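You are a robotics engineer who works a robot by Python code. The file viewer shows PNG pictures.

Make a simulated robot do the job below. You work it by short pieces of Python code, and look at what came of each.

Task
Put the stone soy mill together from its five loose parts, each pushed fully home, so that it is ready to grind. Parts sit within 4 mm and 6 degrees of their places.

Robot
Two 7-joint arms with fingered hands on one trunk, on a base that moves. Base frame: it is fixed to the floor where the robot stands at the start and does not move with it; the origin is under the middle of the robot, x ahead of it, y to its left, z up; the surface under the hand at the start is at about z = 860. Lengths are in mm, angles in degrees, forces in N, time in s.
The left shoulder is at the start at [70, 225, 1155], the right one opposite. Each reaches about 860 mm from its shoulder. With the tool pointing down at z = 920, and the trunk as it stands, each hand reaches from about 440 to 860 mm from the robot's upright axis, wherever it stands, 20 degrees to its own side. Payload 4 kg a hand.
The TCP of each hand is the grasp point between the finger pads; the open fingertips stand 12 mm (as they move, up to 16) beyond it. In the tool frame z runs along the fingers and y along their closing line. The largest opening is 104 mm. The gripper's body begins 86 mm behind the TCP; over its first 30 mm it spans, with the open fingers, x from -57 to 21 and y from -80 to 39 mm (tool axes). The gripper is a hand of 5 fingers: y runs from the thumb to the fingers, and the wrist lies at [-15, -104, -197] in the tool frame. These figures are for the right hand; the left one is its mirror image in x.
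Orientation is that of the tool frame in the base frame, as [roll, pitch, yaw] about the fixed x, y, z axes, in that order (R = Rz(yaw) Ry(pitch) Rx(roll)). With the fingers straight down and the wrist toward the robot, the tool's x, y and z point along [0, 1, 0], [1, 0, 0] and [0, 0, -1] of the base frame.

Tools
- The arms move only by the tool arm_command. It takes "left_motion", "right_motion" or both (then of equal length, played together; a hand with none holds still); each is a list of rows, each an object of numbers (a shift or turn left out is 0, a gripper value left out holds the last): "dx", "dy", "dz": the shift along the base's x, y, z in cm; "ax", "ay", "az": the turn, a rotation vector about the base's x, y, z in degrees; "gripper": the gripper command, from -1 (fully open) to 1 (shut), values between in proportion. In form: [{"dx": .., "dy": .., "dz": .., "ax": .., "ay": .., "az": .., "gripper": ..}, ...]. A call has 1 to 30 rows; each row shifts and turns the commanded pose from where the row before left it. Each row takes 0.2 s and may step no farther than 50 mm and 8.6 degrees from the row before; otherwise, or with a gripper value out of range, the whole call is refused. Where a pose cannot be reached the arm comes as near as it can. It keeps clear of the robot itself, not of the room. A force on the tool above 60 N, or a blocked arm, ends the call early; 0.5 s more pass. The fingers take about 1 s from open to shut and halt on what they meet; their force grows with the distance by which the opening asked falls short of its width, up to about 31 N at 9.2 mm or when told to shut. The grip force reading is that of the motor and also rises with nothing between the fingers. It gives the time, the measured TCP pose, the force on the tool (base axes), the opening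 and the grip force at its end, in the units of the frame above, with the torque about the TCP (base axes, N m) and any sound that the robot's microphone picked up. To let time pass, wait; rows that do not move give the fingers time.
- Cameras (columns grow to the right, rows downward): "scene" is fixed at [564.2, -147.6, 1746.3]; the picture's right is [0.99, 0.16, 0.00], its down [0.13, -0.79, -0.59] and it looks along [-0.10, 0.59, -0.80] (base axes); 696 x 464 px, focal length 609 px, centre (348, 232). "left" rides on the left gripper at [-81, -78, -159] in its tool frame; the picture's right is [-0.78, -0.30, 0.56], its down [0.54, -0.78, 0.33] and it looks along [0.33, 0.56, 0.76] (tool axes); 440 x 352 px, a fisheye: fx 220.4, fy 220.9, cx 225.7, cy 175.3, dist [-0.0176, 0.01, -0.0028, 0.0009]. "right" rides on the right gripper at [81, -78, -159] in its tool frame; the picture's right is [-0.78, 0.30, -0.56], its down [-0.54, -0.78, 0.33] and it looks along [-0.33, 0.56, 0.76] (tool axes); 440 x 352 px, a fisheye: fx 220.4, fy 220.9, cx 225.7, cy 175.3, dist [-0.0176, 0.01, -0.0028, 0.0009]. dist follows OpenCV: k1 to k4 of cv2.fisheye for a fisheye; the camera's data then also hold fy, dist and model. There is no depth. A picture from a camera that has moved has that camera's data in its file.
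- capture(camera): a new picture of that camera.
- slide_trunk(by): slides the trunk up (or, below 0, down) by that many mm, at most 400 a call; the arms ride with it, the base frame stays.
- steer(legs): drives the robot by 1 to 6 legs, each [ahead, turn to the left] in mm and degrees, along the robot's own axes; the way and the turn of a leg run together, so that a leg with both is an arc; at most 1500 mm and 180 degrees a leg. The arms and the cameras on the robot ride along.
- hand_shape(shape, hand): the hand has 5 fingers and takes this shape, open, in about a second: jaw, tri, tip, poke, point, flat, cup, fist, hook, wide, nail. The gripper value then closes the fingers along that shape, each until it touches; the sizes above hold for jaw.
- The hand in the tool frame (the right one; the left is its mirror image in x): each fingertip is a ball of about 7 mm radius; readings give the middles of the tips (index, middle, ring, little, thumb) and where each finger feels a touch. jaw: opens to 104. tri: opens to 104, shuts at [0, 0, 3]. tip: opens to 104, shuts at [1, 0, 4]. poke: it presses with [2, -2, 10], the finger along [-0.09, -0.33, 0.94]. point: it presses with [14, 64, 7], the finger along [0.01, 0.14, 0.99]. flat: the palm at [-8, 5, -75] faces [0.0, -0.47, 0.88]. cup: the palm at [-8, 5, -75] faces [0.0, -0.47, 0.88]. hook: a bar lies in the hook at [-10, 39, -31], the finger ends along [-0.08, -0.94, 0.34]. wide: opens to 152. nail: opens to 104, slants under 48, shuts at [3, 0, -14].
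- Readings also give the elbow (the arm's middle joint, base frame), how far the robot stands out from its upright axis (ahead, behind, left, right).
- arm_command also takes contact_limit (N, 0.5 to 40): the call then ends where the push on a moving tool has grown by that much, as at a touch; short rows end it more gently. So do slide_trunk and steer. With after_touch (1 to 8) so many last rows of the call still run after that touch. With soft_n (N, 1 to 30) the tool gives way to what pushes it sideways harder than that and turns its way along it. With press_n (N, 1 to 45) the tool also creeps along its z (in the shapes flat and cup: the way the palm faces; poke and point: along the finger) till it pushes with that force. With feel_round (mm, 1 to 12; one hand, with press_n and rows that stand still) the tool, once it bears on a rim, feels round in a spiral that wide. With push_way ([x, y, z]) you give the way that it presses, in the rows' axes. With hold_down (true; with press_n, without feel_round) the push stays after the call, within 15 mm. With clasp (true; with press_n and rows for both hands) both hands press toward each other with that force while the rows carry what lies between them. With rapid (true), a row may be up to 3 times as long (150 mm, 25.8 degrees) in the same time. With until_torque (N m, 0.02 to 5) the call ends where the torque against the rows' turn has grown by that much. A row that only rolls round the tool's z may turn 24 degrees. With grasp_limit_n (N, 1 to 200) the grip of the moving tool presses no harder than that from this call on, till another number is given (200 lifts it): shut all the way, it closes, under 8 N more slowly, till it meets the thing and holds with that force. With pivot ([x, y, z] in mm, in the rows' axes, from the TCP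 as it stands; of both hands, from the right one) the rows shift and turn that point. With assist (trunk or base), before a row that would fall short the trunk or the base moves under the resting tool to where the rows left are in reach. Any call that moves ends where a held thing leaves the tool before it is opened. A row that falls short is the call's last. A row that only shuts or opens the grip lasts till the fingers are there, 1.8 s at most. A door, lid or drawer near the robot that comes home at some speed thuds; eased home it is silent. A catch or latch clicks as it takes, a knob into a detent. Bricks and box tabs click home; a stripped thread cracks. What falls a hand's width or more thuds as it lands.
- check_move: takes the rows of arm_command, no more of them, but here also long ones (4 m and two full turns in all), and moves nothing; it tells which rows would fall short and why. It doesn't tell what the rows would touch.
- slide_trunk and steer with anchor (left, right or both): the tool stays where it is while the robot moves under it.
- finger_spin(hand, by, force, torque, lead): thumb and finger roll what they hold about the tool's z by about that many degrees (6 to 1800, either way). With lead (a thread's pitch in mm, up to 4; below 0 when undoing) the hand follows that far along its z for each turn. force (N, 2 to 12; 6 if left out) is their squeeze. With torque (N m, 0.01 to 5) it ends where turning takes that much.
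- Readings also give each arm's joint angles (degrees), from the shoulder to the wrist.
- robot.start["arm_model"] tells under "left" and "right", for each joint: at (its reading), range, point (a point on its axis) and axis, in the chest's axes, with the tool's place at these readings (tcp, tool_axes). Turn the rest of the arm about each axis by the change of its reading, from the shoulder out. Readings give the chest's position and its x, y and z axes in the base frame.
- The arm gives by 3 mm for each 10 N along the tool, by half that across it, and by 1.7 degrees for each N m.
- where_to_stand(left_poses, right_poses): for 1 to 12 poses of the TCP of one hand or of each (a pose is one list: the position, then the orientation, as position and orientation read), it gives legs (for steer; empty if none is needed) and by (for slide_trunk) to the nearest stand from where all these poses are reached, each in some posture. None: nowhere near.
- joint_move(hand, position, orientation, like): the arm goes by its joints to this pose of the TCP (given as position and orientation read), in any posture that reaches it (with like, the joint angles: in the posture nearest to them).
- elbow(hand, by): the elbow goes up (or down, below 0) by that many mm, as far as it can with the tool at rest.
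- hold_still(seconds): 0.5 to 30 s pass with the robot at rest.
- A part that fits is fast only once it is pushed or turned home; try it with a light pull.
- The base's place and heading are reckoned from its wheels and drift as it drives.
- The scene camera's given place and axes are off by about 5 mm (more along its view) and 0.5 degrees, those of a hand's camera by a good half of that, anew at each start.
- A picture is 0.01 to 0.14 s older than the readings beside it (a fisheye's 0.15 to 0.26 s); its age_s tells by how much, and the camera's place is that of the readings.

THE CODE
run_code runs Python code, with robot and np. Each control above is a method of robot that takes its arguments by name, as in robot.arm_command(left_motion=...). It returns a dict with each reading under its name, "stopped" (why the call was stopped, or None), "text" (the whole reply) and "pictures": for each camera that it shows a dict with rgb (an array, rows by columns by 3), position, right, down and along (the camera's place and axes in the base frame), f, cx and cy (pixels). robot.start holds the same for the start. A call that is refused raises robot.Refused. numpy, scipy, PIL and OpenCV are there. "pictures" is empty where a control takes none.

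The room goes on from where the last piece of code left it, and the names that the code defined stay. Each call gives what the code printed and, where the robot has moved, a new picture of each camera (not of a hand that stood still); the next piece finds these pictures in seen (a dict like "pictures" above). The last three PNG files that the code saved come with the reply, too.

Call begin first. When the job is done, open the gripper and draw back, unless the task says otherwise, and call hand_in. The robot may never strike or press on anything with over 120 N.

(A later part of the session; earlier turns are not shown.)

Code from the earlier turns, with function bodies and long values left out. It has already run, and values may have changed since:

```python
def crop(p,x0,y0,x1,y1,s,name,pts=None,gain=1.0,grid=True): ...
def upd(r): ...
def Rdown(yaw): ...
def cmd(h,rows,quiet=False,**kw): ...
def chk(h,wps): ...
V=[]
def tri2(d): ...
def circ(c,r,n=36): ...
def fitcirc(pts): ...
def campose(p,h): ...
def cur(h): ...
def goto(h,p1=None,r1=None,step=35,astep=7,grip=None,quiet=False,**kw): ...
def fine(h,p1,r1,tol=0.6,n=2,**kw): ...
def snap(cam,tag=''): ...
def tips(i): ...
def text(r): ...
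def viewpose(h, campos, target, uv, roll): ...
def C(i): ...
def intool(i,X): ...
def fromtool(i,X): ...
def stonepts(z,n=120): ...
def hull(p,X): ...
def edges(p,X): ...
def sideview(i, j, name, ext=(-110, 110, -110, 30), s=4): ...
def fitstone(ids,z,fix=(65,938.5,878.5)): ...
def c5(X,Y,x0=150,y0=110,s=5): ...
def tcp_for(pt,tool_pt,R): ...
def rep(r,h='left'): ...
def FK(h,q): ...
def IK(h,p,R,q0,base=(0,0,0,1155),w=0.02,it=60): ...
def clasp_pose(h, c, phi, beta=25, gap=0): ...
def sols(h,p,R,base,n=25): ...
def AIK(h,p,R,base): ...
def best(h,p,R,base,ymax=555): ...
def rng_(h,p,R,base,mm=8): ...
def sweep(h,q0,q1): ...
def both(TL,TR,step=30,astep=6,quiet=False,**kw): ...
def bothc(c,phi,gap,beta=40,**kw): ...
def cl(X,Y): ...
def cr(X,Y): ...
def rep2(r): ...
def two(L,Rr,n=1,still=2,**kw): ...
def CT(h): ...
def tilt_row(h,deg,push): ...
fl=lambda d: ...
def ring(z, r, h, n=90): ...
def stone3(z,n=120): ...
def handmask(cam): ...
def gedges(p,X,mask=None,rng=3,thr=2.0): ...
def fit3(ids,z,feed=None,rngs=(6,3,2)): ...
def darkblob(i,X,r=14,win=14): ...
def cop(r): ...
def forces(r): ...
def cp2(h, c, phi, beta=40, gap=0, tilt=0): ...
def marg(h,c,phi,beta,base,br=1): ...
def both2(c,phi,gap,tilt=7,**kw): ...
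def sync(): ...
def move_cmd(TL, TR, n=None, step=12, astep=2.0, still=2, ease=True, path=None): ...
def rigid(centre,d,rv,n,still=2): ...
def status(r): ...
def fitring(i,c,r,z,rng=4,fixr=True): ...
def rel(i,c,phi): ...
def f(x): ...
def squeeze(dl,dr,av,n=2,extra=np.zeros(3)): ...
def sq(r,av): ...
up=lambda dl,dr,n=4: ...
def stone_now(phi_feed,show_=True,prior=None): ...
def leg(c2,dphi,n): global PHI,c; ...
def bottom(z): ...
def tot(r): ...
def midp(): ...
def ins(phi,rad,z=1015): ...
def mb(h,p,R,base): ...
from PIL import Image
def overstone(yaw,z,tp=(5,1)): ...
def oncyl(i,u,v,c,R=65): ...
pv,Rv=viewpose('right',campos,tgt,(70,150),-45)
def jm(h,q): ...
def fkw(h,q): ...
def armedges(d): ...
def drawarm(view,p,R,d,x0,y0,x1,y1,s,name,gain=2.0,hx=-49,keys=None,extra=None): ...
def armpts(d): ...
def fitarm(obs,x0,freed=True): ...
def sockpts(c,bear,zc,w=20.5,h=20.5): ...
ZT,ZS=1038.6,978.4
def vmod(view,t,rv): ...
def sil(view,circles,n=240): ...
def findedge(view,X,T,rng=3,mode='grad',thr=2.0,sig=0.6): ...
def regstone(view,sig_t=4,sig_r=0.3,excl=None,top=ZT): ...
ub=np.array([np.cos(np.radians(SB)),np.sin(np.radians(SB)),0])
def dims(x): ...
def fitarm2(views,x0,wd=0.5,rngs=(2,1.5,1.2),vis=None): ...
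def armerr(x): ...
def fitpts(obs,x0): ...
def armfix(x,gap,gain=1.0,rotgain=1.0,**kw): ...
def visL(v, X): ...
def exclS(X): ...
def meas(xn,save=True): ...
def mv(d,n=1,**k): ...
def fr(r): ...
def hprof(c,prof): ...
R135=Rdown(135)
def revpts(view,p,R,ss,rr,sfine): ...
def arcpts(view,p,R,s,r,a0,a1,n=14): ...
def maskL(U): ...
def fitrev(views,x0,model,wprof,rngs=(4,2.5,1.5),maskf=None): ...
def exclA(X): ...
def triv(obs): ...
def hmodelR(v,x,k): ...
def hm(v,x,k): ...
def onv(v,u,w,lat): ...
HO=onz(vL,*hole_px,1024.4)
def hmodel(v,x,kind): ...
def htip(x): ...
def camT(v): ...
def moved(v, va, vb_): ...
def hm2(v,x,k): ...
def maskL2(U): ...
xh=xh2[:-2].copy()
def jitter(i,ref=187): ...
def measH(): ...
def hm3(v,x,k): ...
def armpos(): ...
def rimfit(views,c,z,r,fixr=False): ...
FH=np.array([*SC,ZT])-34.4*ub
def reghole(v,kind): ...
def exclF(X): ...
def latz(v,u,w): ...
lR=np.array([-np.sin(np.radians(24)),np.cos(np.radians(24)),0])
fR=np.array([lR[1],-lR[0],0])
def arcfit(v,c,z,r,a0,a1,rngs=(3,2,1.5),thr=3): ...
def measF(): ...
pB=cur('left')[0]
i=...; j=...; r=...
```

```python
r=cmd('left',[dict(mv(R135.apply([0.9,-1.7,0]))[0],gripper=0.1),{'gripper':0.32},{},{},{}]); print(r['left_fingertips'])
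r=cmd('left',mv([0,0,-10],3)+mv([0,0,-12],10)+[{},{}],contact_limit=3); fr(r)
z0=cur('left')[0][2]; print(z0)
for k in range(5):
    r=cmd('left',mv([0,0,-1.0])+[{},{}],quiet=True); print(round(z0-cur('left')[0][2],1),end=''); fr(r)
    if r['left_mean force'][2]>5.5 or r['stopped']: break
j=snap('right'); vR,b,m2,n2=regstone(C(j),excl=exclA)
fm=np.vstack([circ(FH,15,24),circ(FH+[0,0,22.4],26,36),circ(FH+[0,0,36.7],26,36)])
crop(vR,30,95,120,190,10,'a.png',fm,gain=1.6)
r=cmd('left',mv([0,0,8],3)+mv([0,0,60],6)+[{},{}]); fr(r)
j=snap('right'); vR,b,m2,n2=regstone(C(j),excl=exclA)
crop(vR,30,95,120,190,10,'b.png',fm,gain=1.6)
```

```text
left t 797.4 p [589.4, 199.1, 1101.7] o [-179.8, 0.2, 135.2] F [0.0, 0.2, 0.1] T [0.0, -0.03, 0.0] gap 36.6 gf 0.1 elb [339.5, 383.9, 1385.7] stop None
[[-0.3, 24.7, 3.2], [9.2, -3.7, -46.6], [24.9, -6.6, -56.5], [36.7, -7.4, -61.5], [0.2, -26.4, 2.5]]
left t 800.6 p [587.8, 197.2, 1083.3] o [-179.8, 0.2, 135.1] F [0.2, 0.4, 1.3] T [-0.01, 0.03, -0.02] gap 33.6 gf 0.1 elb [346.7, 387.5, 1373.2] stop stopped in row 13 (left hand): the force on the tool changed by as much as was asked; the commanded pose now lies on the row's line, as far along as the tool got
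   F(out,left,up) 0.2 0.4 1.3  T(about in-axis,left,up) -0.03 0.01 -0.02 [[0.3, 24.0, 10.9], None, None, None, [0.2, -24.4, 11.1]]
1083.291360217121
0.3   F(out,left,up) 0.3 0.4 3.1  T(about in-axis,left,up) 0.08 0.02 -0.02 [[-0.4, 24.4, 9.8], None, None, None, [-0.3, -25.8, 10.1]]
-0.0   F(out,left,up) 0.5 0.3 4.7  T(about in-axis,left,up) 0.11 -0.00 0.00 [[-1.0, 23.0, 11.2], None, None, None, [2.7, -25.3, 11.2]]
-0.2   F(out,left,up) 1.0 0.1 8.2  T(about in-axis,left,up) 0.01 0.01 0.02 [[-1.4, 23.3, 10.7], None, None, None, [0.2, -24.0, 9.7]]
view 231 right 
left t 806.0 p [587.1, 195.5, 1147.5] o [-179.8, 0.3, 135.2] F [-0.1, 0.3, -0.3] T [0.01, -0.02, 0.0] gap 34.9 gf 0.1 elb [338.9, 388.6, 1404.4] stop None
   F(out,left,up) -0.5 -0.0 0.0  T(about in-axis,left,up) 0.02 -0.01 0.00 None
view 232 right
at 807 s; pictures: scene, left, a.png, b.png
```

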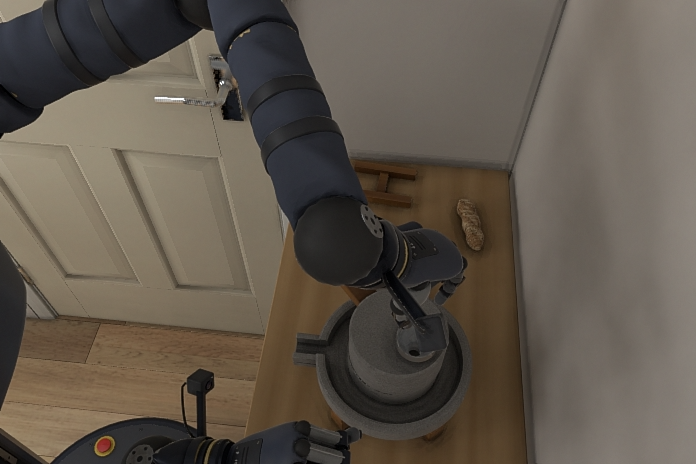

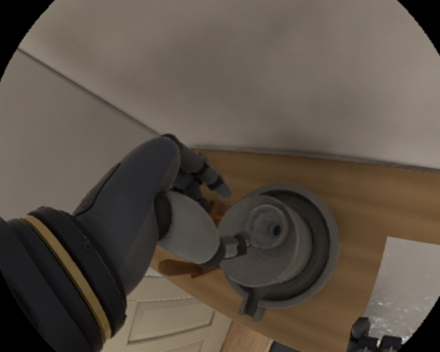

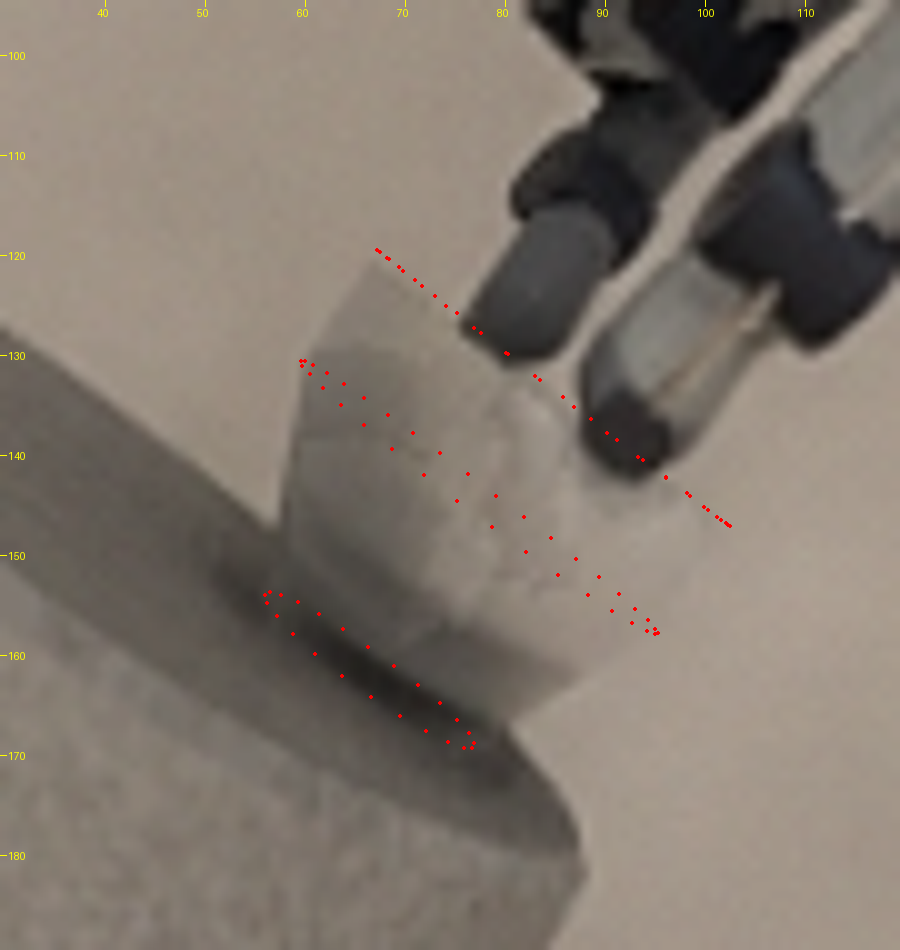

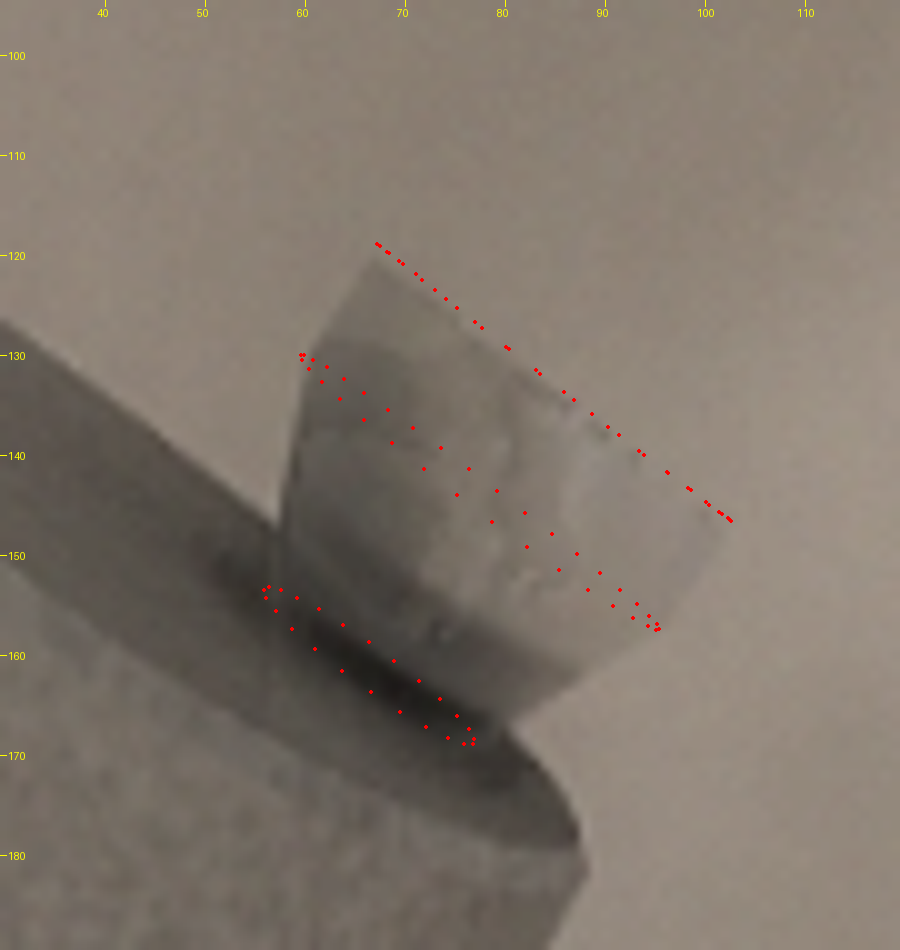

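```python
r=cmd('left',[{'gripper':-1,'dz':2.0},{'dz':2.0},{},{}])
wps=[(np.array([580,330,1190.]),Rdown(125)),(np.array([540,450,1150.]),Rdown(95)),(np.array([540,460,1080.]),Rdown(90))]
o=chk('left',wps)
if 'every row' in o['text']:
    for p,R in wps:
        r=goto('left',p,R,step=25,astep=6)
        if r['stopped']: break
o=chk('right',[(pv+[-10,-35,0],Rv)])
if 'every row' in o['text']: goto('right',pv+[-10,-35,0],Rv,step=15,astep=5)
robot.hold_still(seconds=1.0)
i=snap('left'); j=snap('right'); s=snap('scene')
crop(C(i),260,20,440,220,5,'a.png',gain=1.6)
crop(C(j),0,30,220,300,4,'b.png',gain=1.4)
crop(V[s],280,140,520,455,3,'c.png',gain=1.4)
print(armpos())
```

```text
left t 807.5 p [588.8, 197.4, 1186.9] o [-179.7, 0.2, 135.2] F [-0.5, -0.2, -0.1] T [-0.03, 0.02, 0.0] gap 95.9 gf 0.1 elb [324.8, 387.5, 1425.9] stop None
every row is in reach
left fingertips at the last pose, as now bent (base frame): [[596.0, 460.0, 1078.0], [535.0, 469.0, 1128.0], [532.0, 485.0, 1136.0], [531.0, 496.0, 1142.0], [480.0, 461.0, 1079.0]]
left t 809.4 p [578.4, 331.6, 1188.8] o [180.0, -0.2, 124.7] F [-1.1, -0.2, 0.2] T [0.0, 0.0, 0.01] gap 95.7 gf 0.0 elb [258.1, 492.8, 1411.8] stop None
   cam-derived [ 579.33  331.85 1189.61] [179.84  -0.14 124.66]
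left t 812.0 p [538.0, 449.7, 1150.3] o [-180.0, 0.0, 95.2] F [-0.1, -0.3, 0.5] T [0.0, -0.01, 0.04] gap 95.7 gf 0.1 elb [145.0, 576.4, 1359.4] stop None
   cam-derived [ 539.54  450.22 1150.27] [179.91  -0.04  95.08]
left t 813.3 p [540.2, 458.5, 1079.4] o [-179.7, 0.0, 89.9] F [1.0, -0.3, 0.4] T [-0.01, -0.01, 0.03] gap 95.7 gf 0.0 elb [148.0, 580.2, 1334.8] stop None
   cam-derived [ 541.06  458.15 1079.76] [-179.91   -0.13   89.92]
every row is in reach
right fingertips at the last pose, as now bent (base frame): [[466.0, 60.0, 1058.0], [473.0, 46.0, 1057.0], [473.0, 30.0, 1058.0], [475.0, 18.0, 1059.0], [500.0, 92.0, 1067.0]]
right t 814.9 p [521.3, 76.2, 1045.5] o [108.7, 2.6, 115.2] F [-0.2, 0.3, -0.5] T [0.02, 0.01, 0.01] gap 0.0 gf 0.1 elb [372.9, -320.5, 1118.4] stop None
   cam-derived [ 522.34   77.14 1046.17] [108.63   2.59 115.09]
view 233 left 
view 234 right 
view 235 scene 
view 236 right 
(236, np.float64(67.3), np.float64(65.6))
at 820 s; pictures: scene, right, left, a.png, b.png, c.png
```

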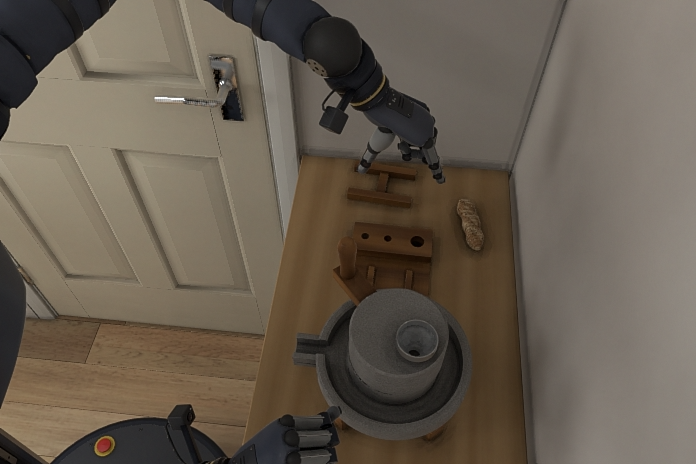

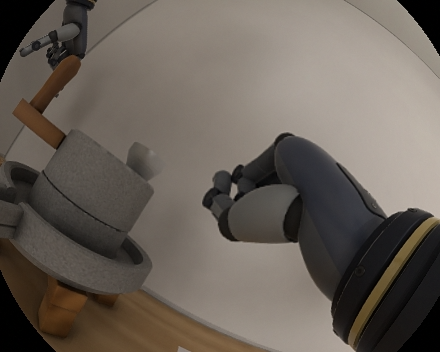

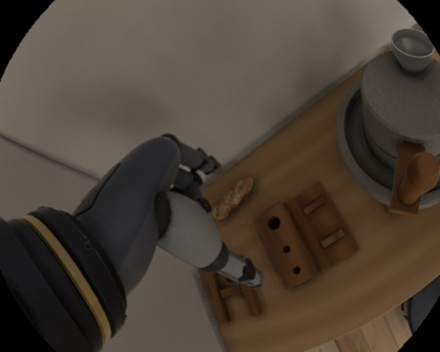

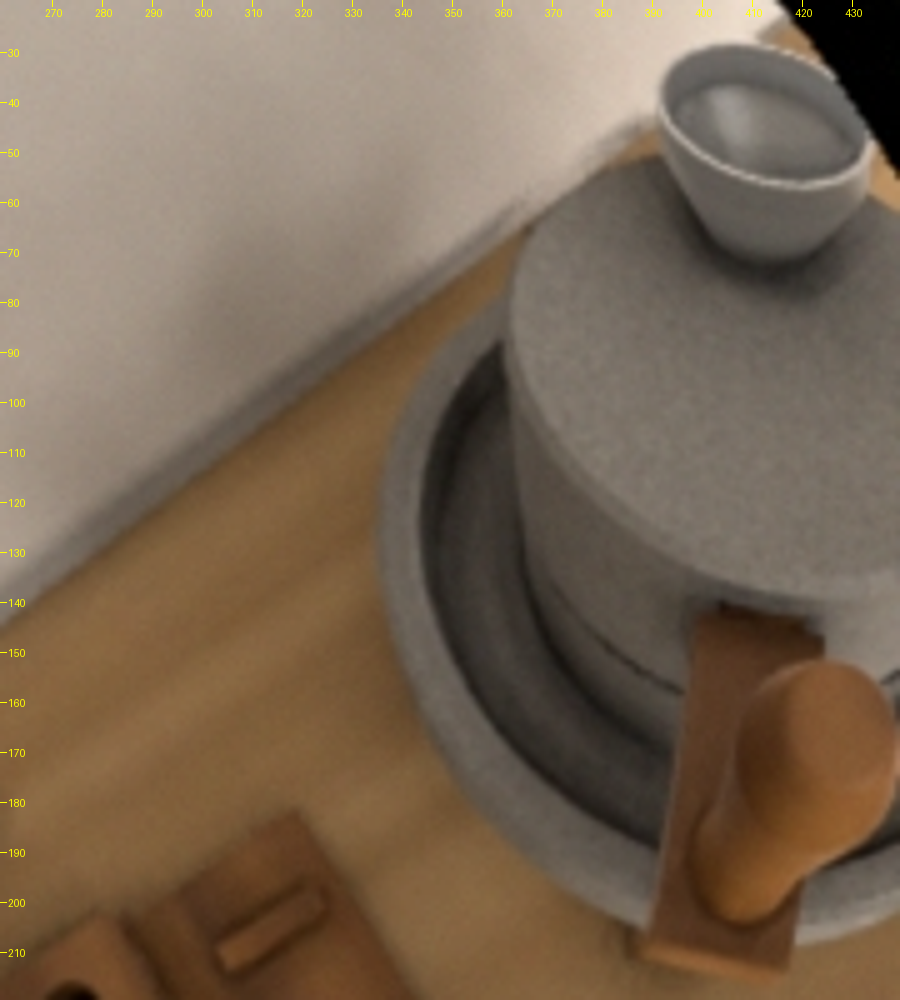

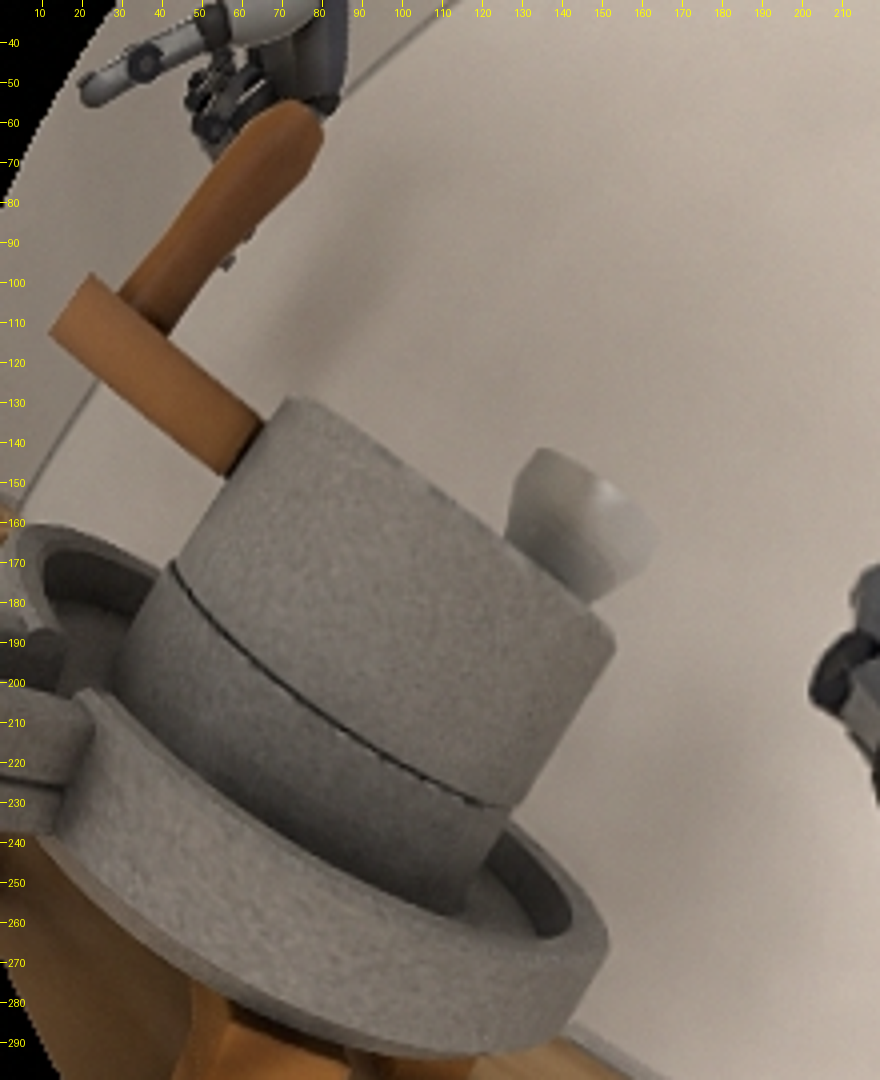

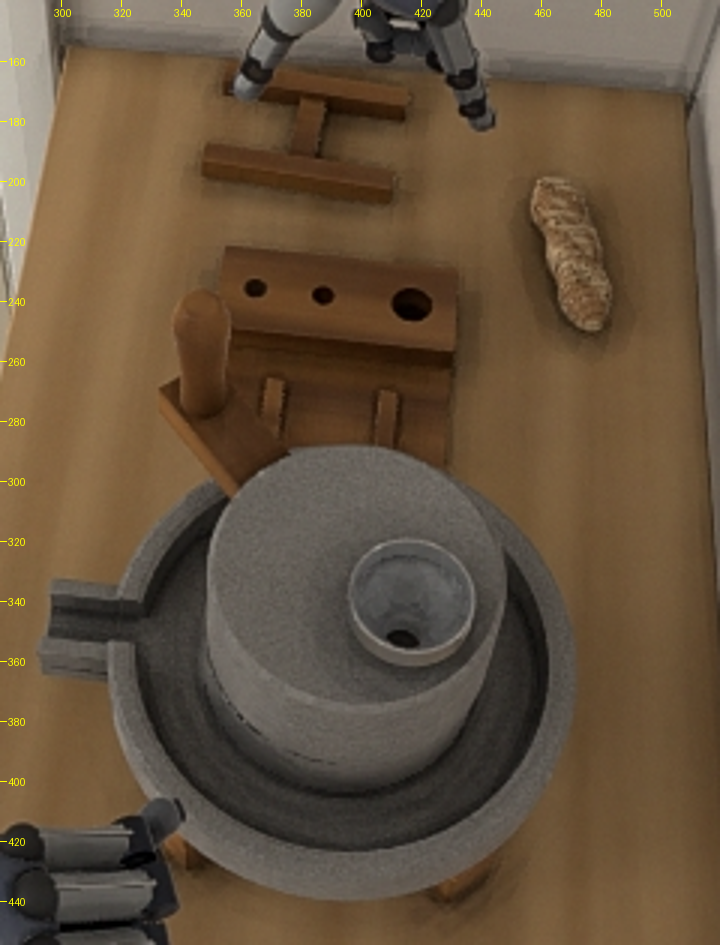

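```python
vL,a,m,n=regstone(C(233),excl=exclA); vR,b,m2,n2=regstone(C(234),excl=exclA); print(a,m,b,m2)
x0=xh.copy(); x0[:3]=HO-0.7*ub; x0[3:5]=0
xs,m,n=fitrev([(vL,'L'),(vR,'R')],x0,hm3,6,rngs=(3,2,1.2)); print('handle',xs[:5],m,n)
crop(vL,380,130,440,220,10,'a.png',hm3(vL,xs,'L')[0],gain=1.6)
crop(vL,380,15,440,85,12,'b.png',np.vstack([circ(FH,15,24),circ(FH+[0,0,36.2],25.5,36)]),gain=1.6)
pr,Rr=cur('right'); pl,Rl=cur('left')
wr_=[(np.array([520,-80,1050.]),Rv)]
o=chk('right',wr_)
if 'every row' in o['text']: goto('right',*wr_[0],step=25)
wl_=[(np.array([535,455,1200.]),Rdown(95))]
o=chk('left',wl_)
if 'every row' in o['text']: goto('left',*wl_[0],step=25)
```

```text
[-0.11 -0.4   0.06 -0.05  0.05 -0.01] 0.3817408079424289 [-3.04  1.57  0.65  0.34 -0.04  0.04] 0.10553084367622911
handle [ 484.58  309.8  1028.1    -0.85   -1.28] 0.18372574496599198 [65, 62]
every row is in reach
right fingertips at the last pose, as now bent (base frame): [[466.0, -98.0, 1062.0], [472.0, -111.0, 1061.0], [473.0, -128.0, 1061.0], [475.0, -140.0, 1063.0], [499.0, -66.0, 1071.0]]
right t 824.3 p [517.9, -78.9, 1049.3] o [108.3, 2.7, 115.3] F [0.1, 0.3, -0.2] T [-0.02, -0.01, 0.02] gap 0.0 gf 0.1 elb [307.3, -438.5, 1195.3] stop None
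   cam-derived [ 518.05  -77.82 1050.74] [108.27   2.79 115.17]
every row is in reach
left fingertips at the last pose, as now bent (base frame): [[590.0, 461.0, 1200.0], [530.0, 464.0, 1250.0], [525.0, 480.0, 1258.0], [523.0, 491.0, 1264.0], [475.0, 450.0, 1202.0]]
left t 826.1 p [531.9, 454.6, 1202.9] o [-179.9, 0.1, 94.8] F [-0.2, -0.5, -0.7] T [0.0, -0.02, -0.05] gap 95.7 gf 0.1 elb [141.0, 575.4, 1377.4] stop None
   cam-derived [ 532.85  454.64 1201.98] [179.99   0.16  94.84]
at 826 s; pictures: scene, right, left, a.png, b.png
```

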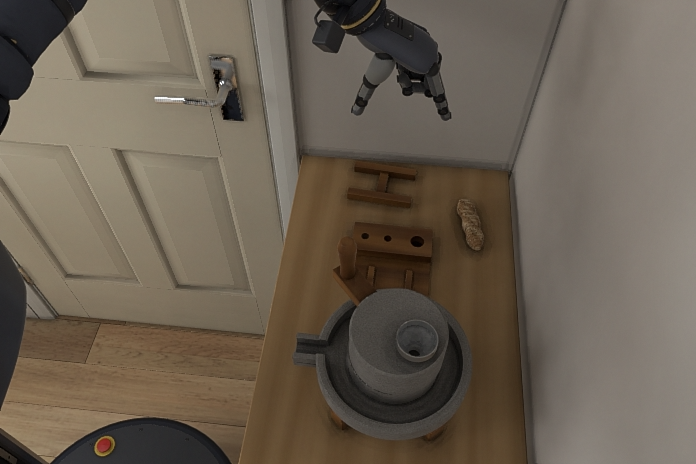

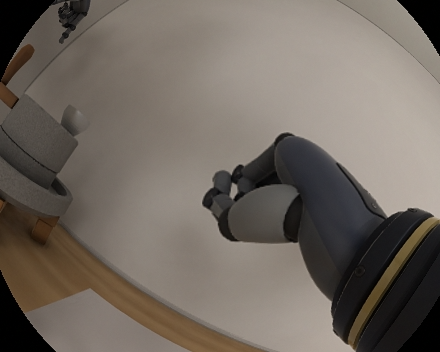

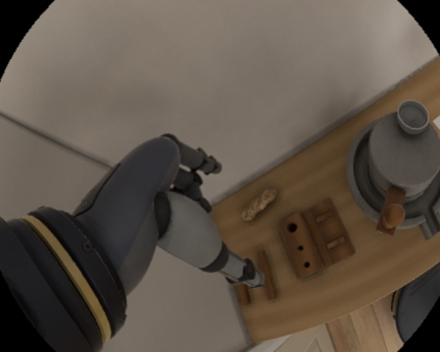

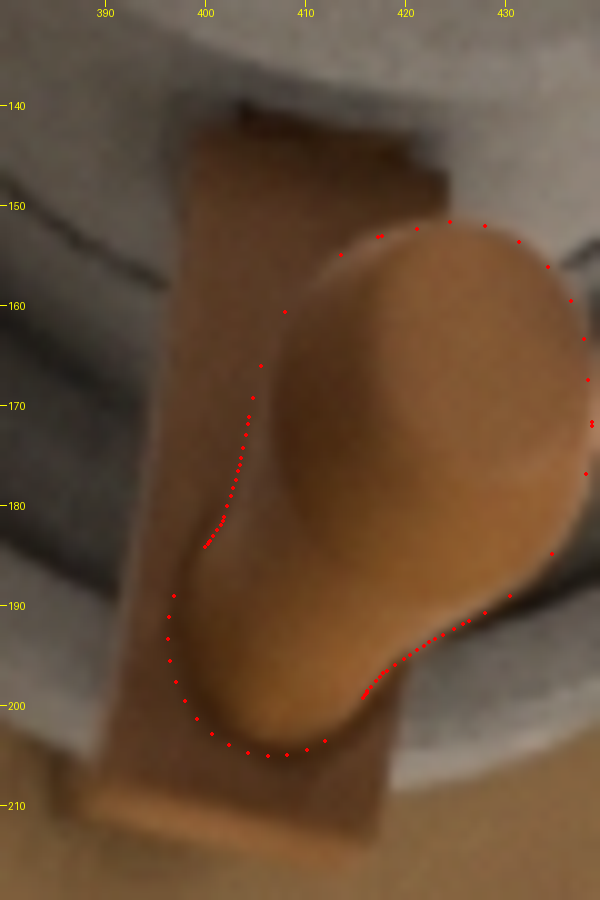

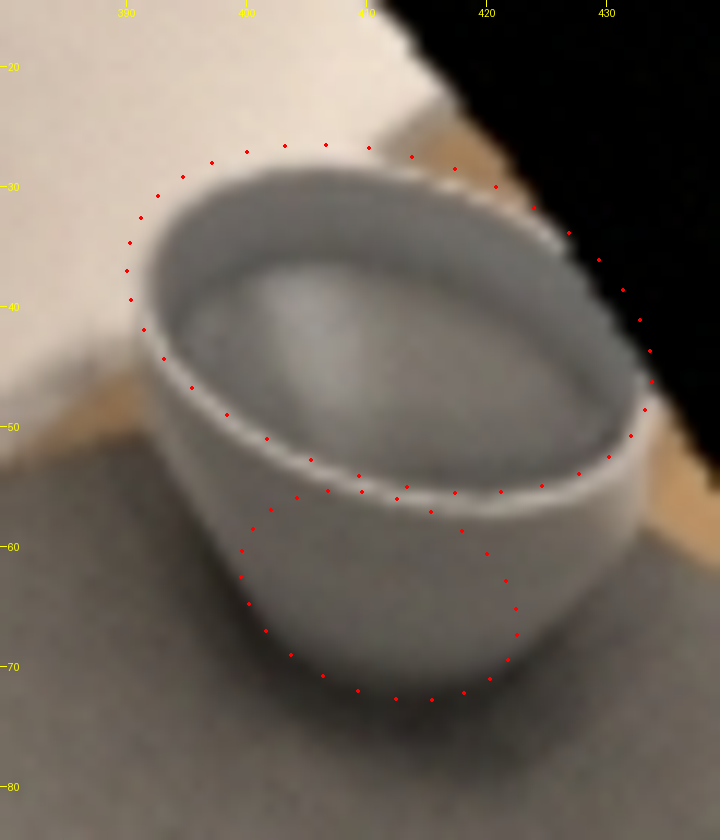

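```python
r=robot.hand_shape(shape='jaw',hand='right'); upd(r)
r=robot.hold_still(seconds=4); upd(r)
print(r['left_finger_gap'],r['right_finger_gap'],r['left_position'],r['right_position'],r.get('left_mean force'),r.get('right_mean force'))
s=snap('scene')
A=Image.fromarray(robot.start['pictures']['scene']['rgb']).crop((270,130,530,460)).resize((650,825),Image.BICUBIC)
B=Image.fromarray(V[s]['rgb']).crop((270,130,530,460)).resize((650,825),Image.BICUBIC)
W_=Image.new('RGB',(1300,825)); W_.paste(A,(0,0)); W_.paste(B,(650,0)); W_.save('a.png')
```

```text
95.7 98.1 [531.9, 454.3, 1203.1] [517.9, -78.8, 1049.3] [0.01, 0.01, 0.18] [-0.07, -0.02, 0.04]
view 237 scene
at 834 s; pictures: scene, right, a.png
```

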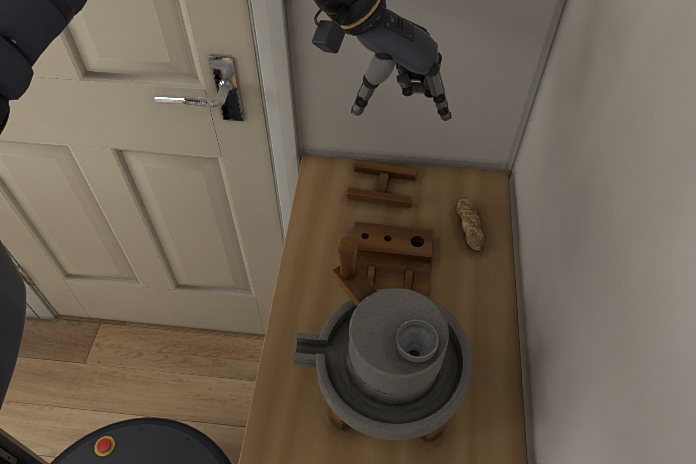

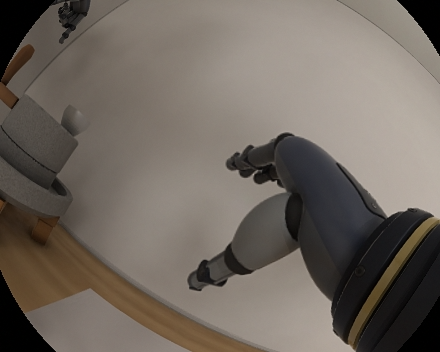

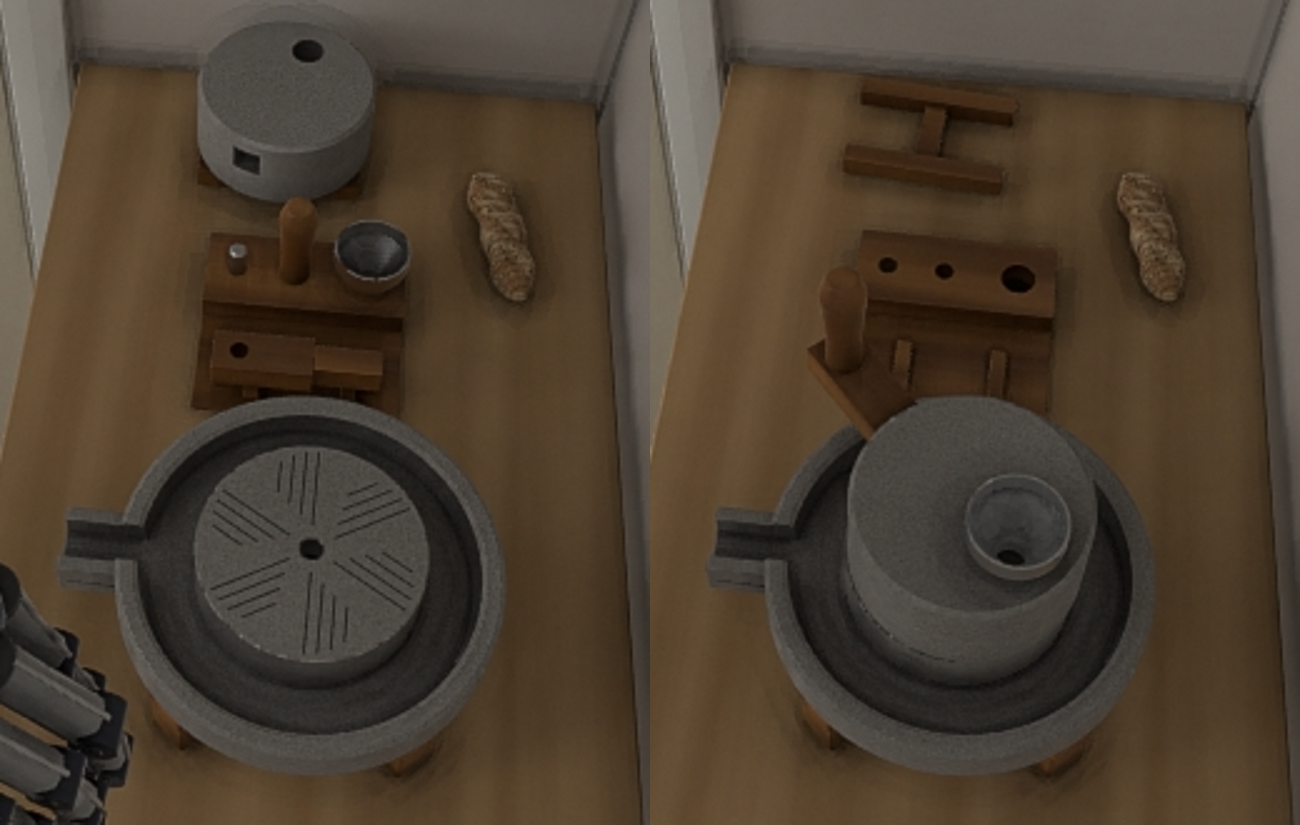

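Request:
hand_in()

```text
Handed in.
```

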